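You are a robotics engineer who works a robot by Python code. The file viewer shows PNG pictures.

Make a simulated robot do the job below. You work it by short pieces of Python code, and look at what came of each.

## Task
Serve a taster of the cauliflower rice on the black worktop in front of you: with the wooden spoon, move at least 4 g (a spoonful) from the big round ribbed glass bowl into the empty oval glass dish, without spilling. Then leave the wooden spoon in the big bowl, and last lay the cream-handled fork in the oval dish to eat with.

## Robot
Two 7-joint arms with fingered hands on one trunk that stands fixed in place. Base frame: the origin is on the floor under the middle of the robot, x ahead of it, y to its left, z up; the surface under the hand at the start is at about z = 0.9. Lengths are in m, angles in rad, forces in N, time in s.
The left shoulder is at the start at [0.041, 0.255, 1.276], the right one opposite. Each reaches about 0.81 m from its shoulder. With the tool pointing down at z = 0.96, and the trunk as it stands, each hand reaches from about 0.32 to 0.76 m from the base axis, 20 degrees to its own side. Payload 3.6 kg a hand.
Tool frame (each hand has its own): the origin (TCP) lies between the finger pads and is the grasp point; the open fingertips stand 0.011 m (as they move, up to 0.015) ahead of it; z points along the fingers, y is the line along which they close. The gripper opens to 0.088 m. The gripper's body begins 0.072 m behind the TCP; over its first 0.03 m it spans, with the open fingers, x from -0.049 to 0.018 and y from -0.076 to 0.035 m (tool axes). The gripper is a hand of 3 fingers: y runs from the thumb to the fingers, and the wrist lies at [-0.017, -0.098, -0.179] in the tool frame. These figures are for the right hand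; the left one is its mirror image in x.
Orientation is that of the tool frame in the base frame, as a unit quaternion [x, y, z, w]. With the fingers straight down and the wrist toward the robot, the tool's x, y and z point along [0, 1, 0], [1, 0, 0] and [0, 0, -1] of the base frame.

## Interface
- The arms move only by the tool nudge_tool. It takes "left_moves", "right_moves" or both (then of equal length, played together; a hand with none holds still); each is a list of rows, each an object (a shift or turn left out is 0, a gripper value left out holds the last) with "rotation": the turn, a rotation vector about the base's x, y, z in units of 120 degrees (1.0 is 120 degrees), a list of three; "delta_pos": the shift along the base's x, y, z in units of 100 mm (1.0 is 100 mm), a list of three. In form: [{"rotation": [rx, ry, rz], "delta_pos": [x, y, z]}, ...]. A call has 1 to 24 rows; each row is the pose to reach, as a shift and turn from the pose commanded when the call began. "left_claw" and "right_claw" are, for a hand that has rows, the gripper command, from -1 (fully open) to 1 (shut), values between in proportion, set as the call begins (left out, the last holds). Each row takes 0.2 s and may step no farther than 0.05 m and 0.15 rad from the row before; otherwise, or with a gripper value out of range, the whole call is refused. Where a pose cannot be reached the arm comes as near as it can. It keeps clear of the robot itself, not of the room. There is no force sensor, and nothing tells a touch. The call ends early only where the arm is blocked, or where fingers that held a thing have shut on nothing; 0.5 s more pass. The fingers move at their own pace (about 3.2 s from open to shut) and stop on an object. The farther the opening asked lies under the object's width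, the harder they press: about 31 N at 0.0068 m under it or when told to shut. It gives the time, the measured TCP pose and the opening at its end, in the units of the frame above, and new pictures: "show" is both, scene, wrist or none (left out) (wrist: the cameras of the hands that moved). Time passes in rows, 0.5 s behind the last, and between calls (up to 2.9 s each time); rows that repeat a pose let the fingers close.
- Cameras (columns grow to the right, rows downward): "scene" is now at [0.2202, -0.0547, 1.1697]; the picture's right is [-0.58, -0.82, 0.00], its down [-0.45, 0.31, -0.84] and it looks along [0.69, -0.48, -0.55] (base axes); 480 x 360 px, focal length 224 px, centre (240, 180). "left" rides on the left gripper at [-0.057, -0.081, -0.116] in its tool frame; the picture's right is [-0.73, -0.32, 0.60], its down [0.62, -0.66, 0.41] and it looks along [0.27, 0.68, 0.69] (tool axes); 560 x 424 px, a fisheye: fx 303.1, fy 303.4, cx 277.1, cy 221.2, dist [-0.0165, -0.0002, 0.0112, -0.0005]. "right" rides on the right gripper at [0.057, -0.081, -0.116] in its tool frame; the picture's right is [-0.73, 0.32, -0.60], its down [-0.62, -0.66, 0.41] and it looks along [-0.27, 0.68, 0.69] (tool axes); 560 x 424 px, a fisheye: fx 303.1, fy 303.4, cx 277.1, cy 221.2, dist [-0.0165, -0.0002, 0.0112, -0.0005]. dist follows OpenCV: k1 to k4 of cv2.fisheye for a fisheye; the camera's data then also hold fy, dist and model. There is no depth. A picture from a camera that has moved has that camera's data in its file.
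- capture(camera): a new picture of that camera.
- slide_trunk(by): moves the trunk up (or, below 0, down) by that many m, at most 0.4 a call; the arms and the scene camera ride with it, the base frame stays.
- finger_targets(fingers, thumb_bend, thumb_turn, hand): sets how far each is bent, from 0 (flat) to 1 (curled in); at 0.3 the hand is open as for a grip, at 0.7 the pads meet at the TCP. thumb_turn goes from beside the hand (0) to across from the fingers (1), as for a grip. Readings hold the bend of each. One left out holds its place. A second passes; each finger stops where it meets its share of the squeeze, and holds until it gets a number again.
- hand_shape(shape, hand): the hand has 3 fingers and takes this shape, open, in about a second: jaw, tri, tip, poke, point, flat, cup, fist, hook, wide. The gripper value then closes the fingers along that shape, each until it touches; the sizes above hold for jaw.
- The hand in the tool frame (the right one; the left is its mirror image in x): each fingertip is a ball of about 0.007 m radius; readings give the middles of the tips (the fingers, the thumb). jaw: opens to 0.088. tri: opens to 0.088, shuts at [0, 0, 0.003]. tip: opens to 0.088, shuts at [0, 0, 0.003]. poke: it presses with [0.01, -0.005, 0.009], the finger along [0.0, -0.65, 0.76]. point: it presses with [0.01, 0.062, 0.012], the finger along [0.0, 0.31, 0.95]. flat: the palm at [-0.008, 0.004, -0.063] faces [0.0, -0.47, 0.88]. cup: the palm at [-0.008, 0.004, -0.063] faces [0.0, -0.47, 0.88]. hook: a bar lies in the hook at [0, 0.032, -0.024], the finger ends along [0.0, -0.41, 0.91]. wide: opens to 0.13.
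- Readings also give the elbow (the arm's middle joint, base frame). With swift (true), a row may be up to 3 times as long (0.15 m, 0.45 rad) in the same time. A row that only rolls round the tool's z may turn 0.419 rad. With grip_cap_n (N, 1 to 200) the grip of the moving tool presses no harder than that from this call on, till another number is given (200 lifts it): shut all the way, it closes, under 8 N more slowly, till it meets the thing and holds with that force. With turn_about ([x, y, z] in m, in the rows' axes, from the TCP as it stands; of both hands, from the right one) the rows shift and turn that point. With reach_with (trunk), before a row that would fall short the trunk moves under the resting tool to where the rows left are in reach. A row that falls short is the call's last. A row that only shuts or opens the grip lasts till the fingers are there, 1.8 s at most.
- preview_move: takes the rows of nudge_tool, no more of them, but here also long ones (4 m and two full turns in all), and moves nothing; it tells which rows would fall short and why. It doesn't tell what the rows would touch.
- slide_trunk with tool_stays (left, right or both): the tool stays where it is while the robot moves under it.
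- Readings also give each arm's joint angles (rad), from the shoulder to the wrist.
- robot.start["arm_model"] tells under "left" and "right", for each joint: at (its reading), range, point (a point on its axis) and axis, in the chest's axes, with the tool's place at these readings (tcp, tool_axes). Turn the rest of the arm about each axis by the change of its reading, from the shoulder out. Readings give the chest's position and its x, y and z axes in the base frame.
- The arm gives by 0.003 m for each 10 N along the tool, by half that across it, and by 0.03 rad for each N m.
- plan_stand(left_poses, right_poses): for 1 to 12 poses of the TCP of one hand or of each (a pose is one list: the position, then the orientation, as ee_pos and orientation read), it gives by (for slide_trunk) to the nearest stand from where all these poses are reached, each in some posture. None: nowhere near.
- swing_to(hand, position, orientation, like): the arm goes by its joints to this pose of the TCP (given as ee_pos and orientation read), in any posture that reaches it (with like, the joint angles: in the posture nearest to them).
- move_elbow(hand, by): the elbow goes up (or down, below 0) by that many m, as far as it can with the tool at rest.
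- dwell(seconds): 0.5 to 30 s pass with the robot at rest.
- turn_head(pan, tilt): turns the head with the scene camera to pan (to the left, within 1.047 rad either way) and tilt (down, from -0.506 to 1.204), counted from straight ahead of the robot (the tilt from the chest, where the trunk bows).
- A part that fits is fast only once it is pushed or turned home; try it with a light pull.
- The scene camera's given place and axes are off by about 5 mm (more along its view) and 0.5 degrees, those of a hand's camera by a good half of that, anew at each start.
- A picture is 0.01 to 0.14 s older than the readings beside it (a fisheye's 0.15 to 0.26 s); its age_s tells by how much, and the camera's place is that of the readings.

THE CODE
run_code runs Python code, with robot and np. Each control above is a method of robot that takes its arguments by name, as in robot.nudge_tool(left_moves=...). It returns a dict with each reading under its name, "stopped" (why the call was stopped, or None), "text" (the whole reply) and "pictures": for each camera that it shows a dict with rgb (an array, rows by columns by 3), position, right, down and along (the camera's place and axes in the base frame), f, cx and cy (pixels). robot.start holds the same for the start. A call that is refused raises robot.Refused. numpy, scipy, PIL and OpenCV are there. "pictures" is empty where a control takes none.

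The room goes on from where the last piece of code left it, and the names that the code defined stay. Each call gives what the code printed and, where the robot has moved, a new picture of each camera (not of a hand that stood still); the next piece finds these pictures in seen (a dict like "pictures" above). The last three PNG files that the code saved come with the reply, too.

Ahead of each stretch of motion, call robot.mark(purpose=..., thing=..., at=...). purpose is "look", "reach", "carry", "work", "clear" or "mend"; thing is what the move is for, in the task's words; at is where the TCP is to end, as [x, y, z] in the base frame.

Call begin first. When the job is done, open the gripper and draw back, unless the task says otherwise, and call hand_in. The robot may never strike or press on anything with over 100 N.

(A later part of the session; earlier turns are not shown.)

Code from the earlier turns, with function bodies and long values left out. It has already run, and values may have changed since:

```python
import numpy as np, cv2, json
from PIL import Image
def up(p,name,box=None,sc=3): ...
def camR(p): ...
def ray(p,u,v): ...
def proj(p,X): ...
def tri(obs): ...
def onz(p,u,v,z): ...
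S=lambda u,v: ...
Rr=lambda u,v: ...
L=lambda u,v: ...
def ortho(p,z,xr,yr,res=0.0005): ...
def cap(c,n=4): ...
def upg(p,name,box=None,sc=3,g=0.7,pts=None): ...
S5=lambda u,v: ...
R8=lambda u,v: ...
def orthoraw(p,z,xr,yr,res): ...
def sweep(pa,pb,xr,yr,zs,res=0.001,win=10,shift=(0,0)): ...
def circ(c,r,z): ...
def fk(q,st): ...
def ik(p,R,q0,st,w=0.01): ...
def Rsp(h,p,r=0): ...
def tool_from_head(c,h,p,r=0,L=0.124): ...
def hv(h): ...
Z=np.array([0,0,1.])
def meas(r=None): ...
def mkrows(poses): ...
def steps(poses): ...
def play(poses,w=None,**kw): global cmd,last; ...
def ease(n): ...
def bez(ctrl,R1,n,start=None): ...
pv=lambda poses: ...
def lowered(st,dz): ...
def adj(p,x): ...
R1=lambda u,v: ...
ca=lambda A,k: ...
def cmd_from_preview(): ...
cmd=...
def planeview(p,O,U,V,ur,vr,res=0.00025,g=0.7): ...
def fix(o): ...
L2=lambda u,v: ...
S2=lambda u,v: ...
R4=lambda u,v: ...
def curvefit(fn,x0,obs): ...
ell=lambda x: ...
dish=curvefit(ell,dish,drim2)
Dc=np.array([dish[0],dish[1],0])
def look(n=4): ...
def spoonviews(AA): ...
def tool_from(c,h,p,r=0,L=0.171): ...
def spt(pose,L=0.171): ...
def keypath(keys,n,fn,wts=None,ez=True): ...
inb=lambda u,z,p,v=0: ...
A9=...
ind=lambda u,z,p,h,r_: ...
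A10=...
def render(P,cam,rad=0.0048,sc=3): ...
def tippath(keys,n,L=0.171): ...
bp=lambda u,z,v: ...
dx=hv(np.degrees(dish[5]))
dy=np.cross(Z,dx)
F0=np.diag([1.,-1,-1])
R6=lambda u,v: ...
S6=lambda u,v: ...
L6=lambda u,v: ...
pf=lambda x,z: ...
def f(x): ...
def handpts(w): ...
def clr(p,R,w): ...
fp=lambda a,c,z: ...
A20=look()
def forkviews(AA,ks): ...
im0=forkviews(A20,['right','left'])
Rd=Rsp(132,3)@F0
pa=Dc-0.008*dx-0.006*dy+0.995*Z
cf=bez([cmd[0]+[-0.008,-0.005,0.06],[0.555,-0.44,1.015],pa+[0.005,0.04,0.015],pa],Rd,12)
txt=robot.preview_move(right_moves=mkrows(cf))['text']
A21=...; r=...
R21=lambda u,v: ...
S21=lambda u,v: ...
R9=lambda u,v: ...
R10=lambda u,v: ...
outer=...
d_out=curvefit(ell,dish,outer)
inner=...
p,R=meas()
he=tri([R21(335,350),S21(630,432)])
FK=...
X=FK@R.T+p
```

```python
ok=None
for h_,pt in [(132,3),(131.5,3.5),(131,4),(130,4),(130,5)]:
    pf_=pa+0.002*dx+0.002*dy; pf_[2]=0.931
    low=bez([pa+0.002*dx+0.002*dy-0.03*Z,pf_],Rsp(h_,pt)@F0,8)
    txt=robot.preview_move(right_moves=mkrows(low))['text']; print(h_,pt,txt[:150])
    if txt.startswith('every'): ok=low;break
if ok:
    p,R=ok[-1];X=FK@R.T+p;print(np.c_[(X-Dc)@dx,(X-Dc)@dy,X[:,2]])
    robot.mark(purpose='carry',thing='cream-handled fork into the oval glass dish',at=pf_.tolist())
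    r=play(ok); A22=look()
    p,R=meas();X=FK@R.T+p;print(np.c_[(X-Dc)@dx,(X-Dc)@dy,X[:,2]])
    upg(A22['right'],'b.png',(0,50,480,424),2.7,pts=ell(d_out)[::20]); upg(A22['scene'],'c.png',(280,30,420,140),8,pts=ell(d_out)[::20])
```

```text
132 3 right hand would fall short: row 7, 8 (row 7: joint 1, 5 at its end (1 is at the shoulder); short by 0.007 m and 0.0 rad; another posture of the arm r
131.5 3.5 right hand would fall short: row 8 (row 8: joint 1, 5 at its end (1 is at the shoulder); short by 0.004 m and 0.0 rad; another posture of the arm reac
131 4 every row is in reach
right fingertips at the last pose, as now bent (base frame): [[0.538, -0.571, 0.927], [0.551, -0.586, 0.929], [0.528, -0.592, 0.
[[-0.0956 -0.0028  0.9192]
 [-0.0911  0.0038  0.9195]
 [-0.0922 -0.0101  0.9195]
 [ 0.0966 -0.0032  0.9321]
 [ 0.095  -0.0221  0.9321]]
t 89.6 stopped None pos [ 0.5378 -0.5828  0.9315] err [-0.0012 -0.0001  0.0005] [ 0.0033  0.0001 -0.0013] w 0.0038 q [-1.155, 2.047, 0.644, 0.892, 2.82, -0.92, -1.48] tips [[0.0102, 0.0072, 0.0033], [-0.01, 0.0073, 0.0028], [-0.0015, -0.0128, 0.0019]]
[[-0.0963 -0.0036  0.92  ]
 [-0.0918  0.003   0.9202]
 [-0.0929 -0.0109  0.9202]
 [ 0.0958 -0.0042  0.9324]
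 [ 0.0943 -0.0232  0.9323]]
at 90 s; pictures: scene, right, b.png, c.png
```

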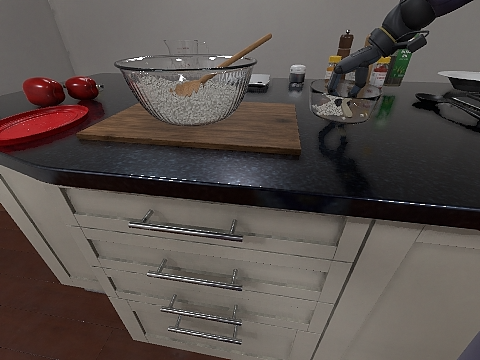

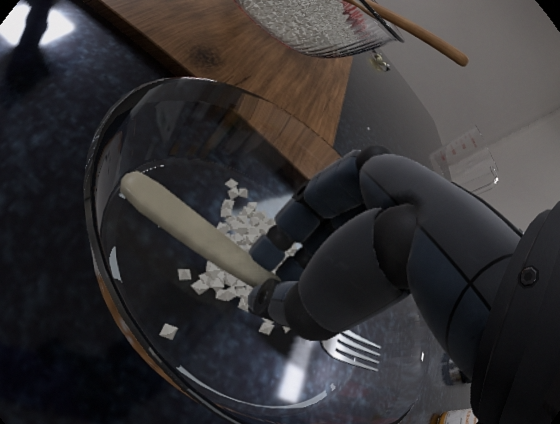

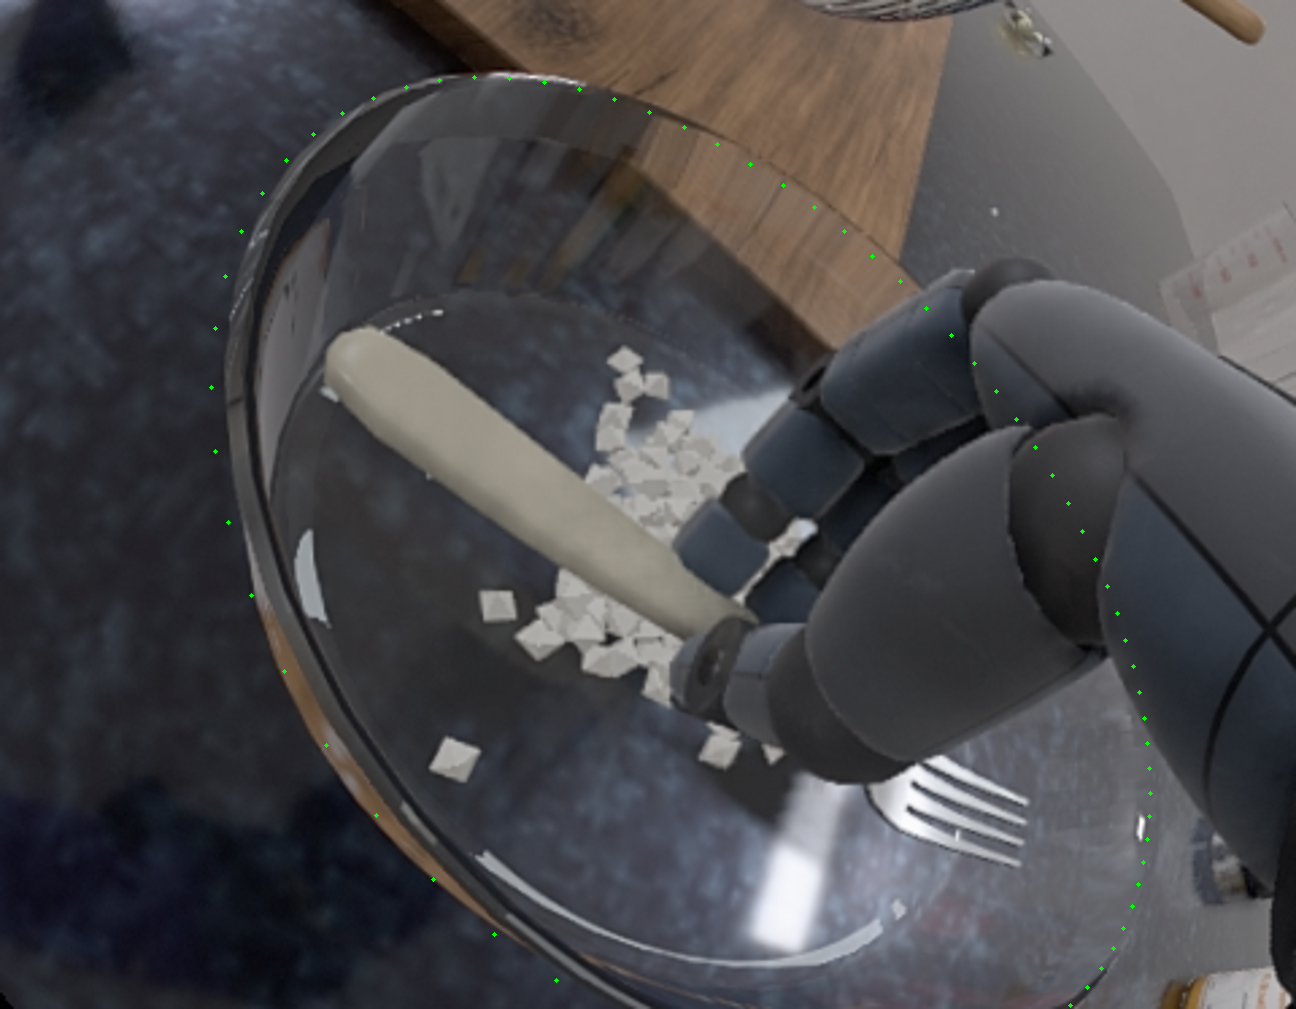

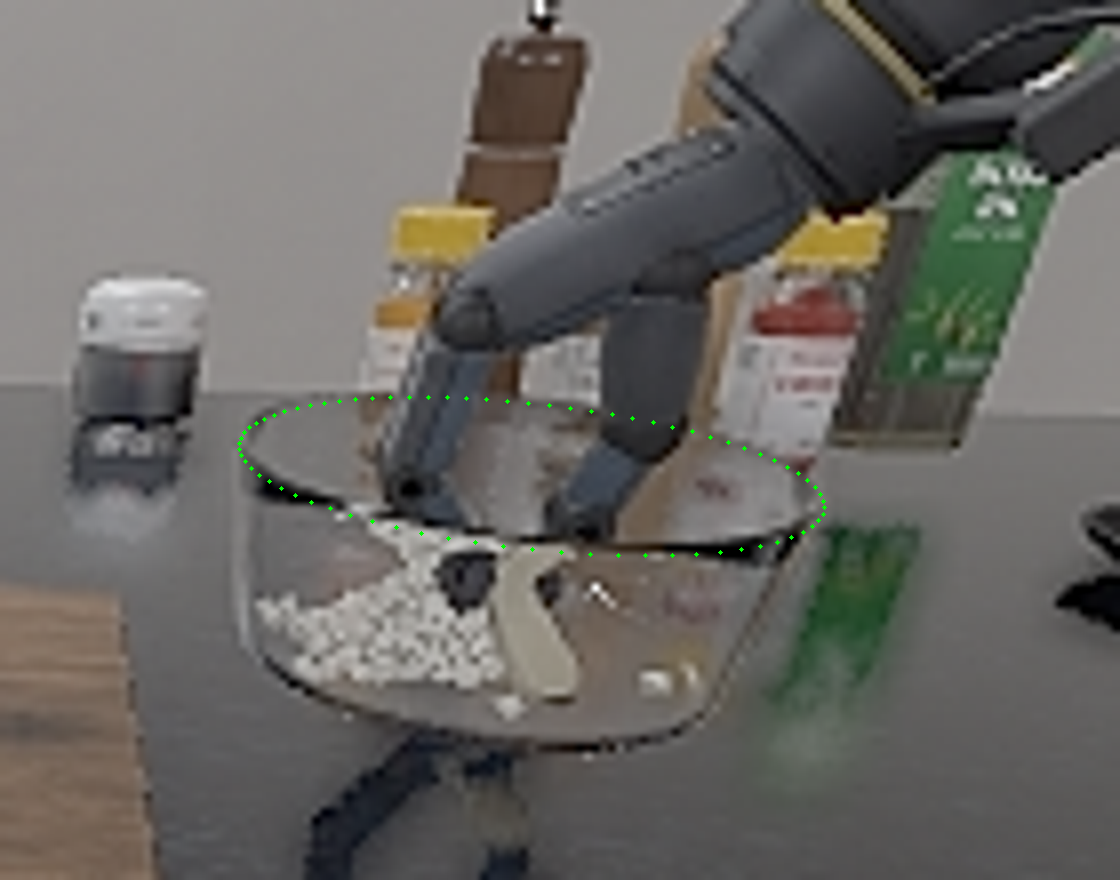

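```python
pu=cmd[0]+[-0.008,0.008,0.115]
robot.mark(purpose='clear',thing='cream-handled fork',at=pu.tolist())
r=play([tuple(cmd)],w=0.028,show='wrist')
upg(r['pictures']['right'],'a.png',(0,50,480,424),2)
upp=bez([cmd[0]+0.06*Z,pu],Rsp(128,4)@F0,7)
r=play(upp); A23=look()
upg(A23['right'],'b.png',(60,100,460,424),3); upg(A23['scene'],'c.png',(220,20,440,170),6)
```

```text
t 91.4 stopped None pos [ 0.5381 -0.582   0.9323] err [-0.0009  0.0007  0.0013] [ 0.0033  0.0001 -0.0013] w 0.0278 q [-1.159, 2.047, 0.646, 0.888, 2.82, -0.922, -1.48] tips [[0.0096, 0.0209, 0.0031], [-0.0106, 0.021, 0.0032], [0.0004, -0.0219, 0.003]]
t 93.7 stopped None pos [ 0.5313 -0.5749  1.0452] err [ 0.0003 -0.0002 -0.0008] [-0.001   0.0013 -0.0001] w 0.0275 q [-0.731, 2.004, 0.518, 1.045, 2.566, -1.025, -1.171] tips [[0.0096, 0.0209, 0.0031], [-0.0106, 0.021, 0.0032], [0.0004, -0.0219, 0.003]]
at 94 s; pictures: scene, right, a.png, b.png, c.png
```

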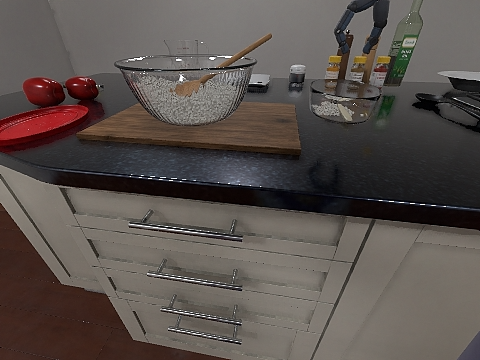

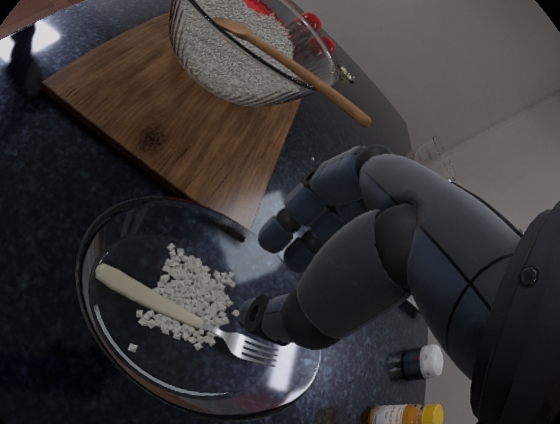

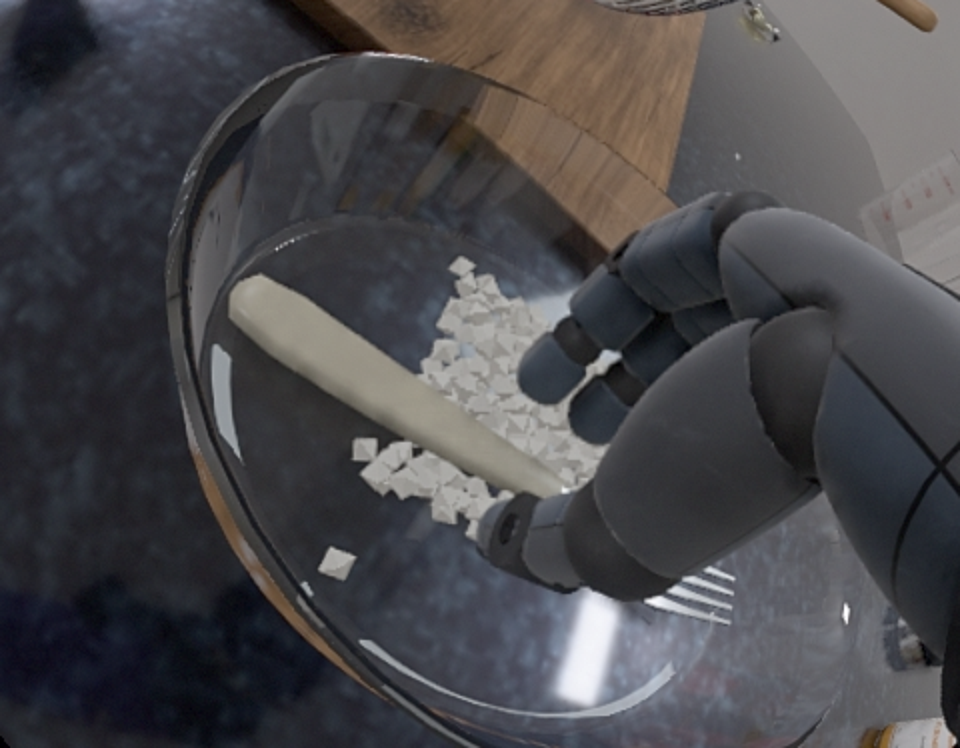

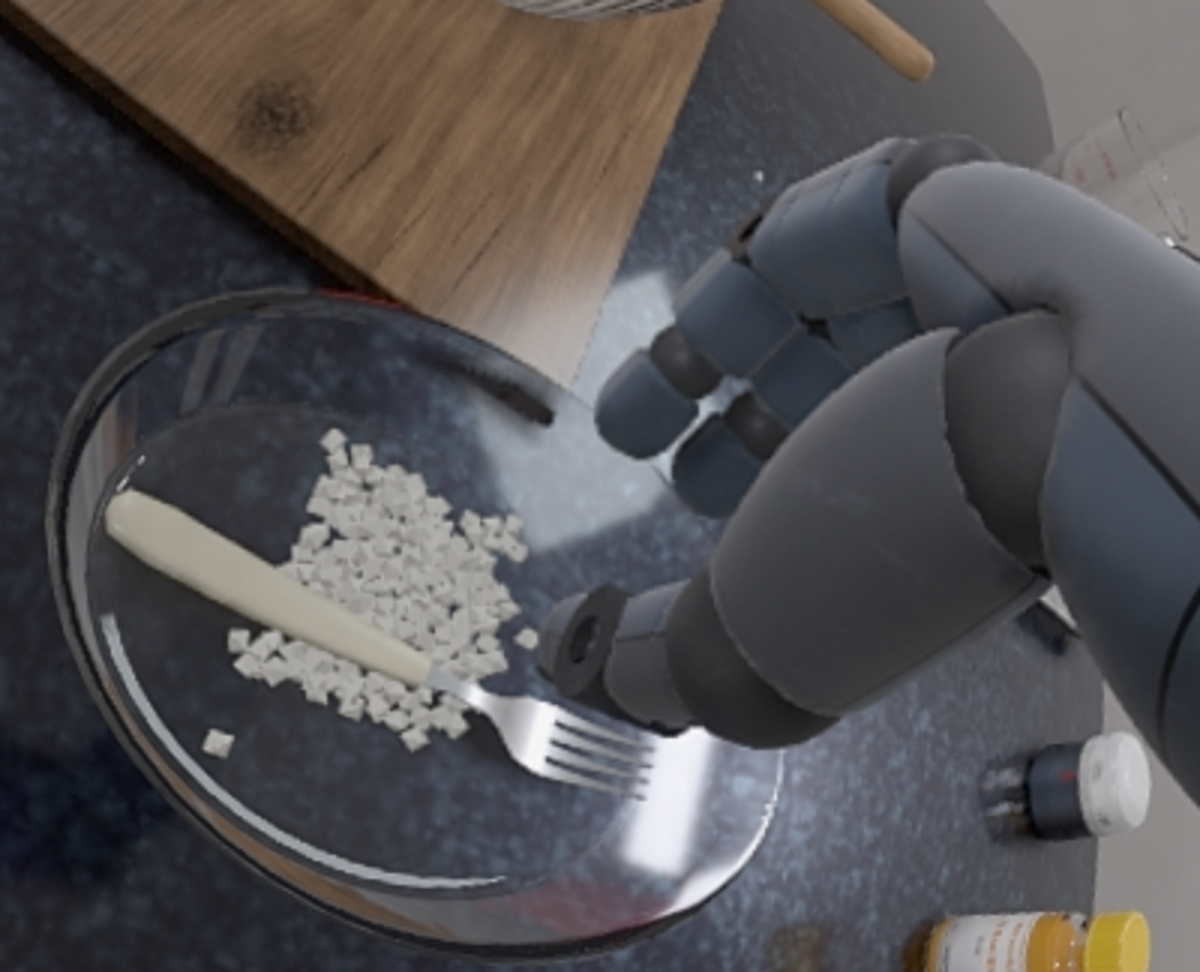

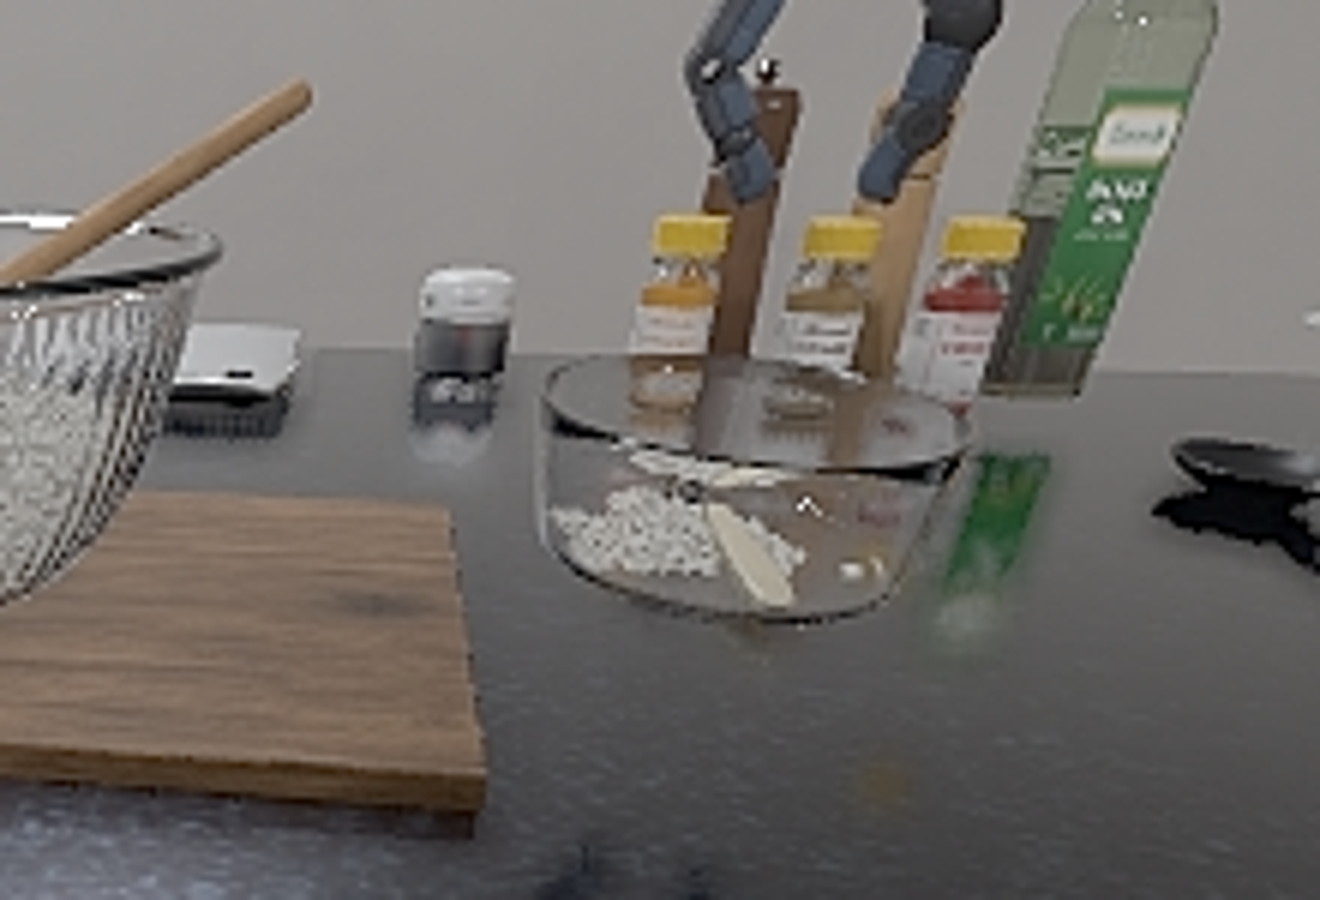

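```python
pe_=np.array([0.44,-0.54,1.14])
robot.mark(purpose='clear',thing='oval glass dish',at=pe_.tolist())
r=play(bez([cmd[0]+[-0.01,0.005,0.06],pe_],Rsp(112,0)@F0,9),w=0.088)
A24=look(); upg(A24['right'],'a.png',None,2.5); upg(A24['left'],'b.png',(220,0,560,320),3.5)
```

```text
t 97.0 stopped None pos [ 0.4401 -0.5398  1.1407] err [0.0001 0.0002 0.0007] [0.0011 0.0017 0.0031] w 0.0827 q [0.387, 1.735, -0.01, 1.576, 1.976, -1.237, -0.391] tips [[0.0096, 0.0507, 0.0031], [-0.0101, 0.0523, 0.0033], [-0.0002, -0.0522, 0.0007]]
at 97 s; pictures: scene, right, a.png, b.png
```

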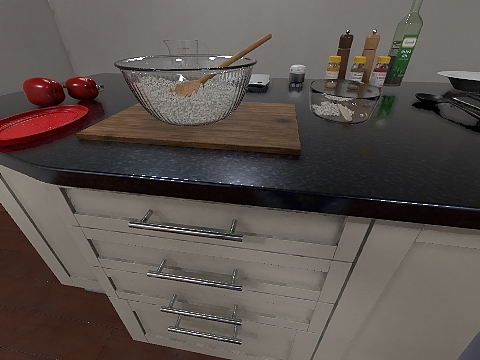

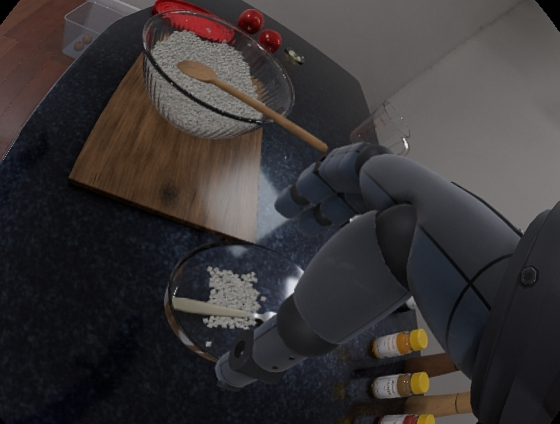

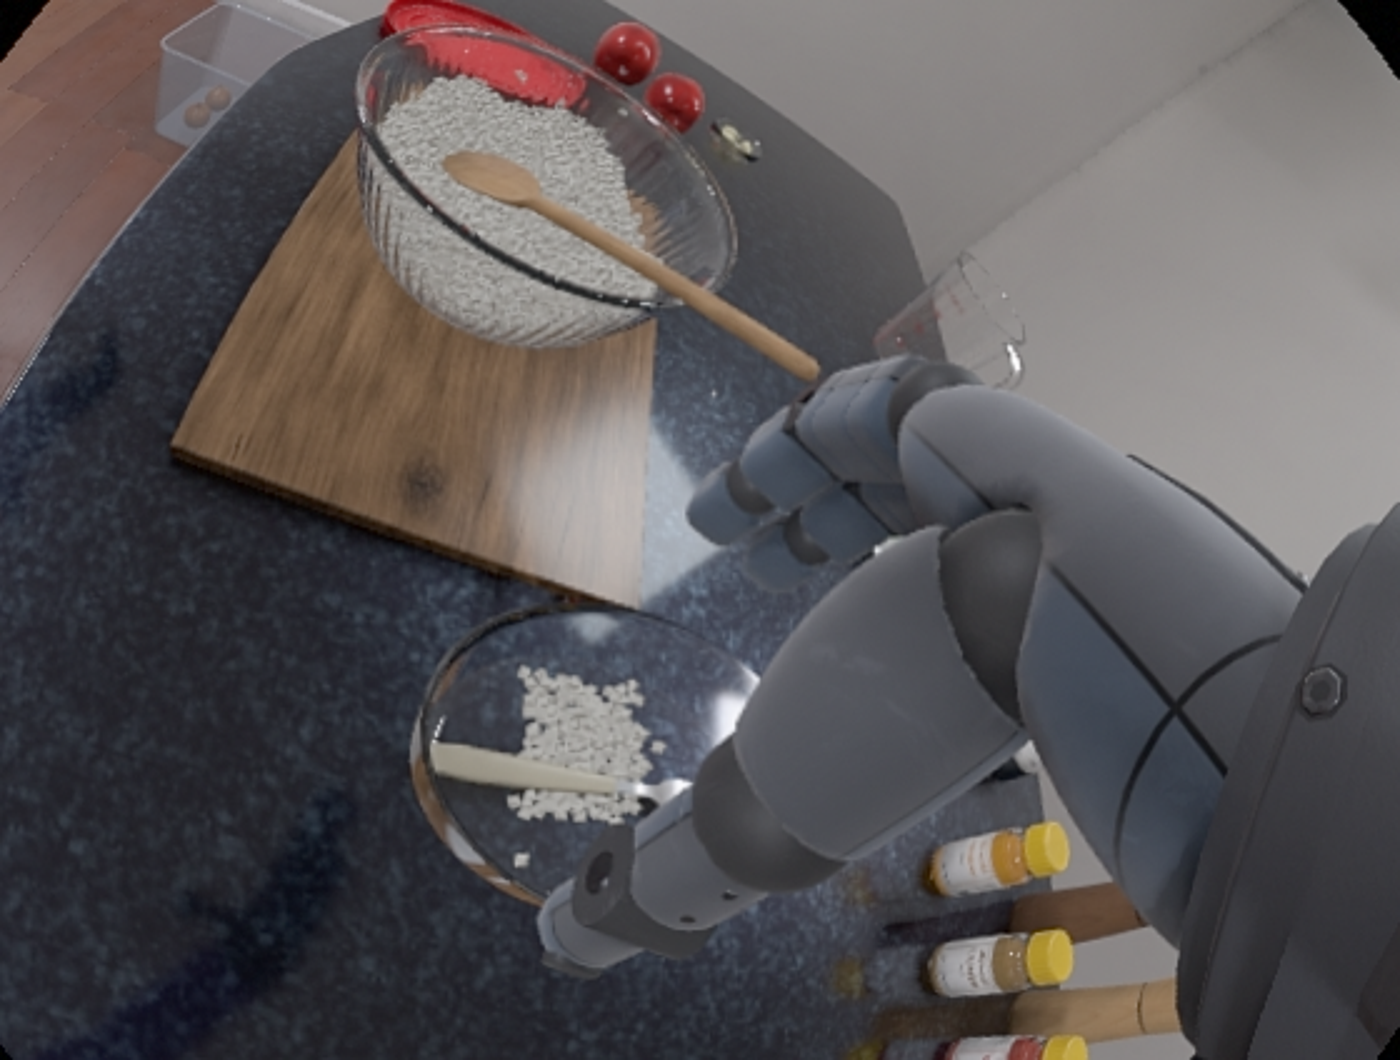

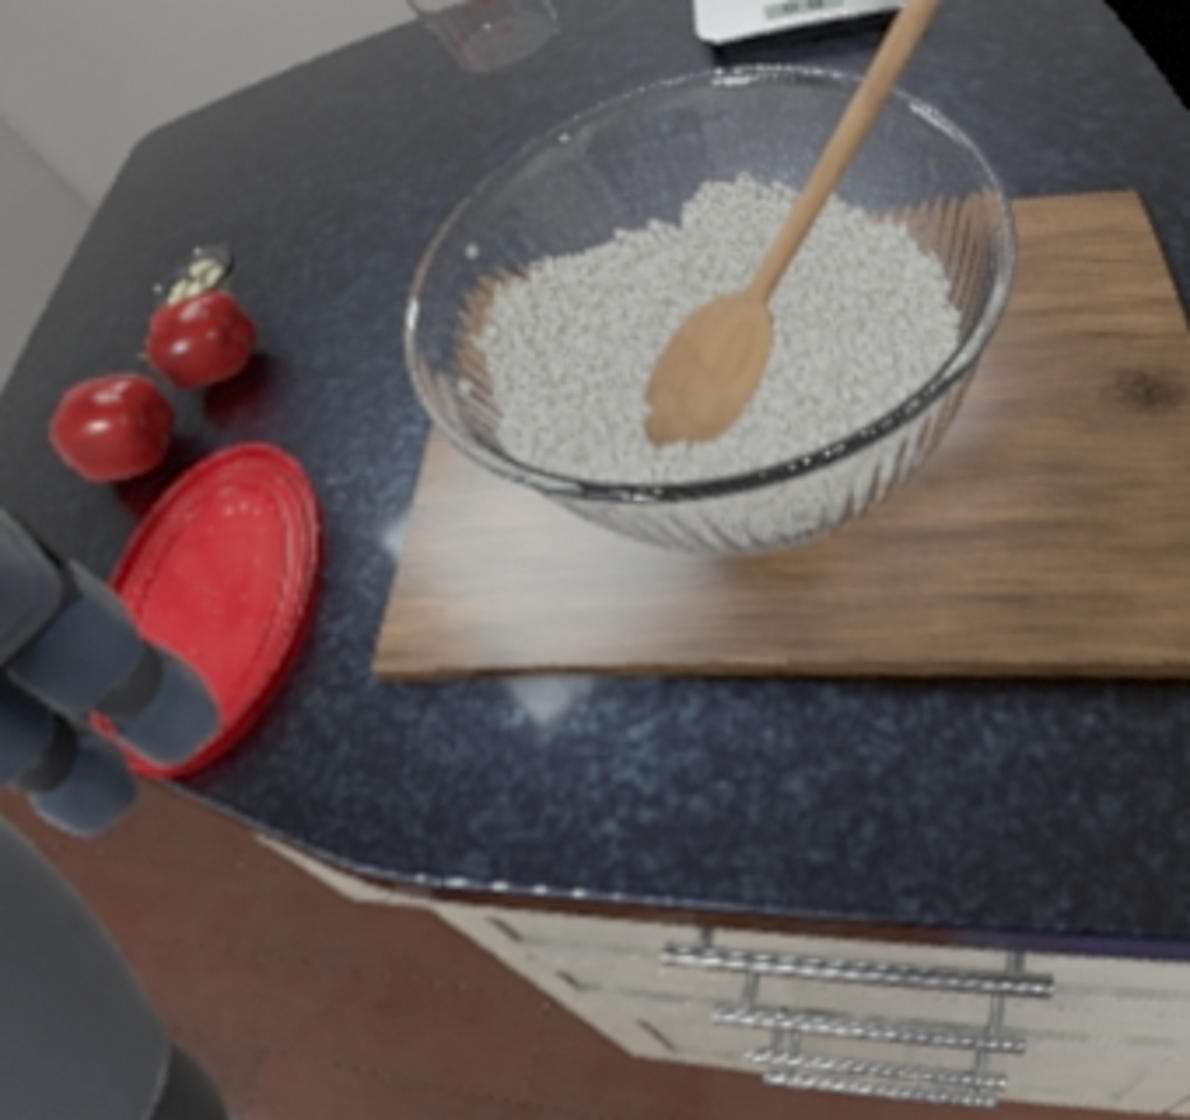

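Request:
hand_in()

```text
Handed in.
```

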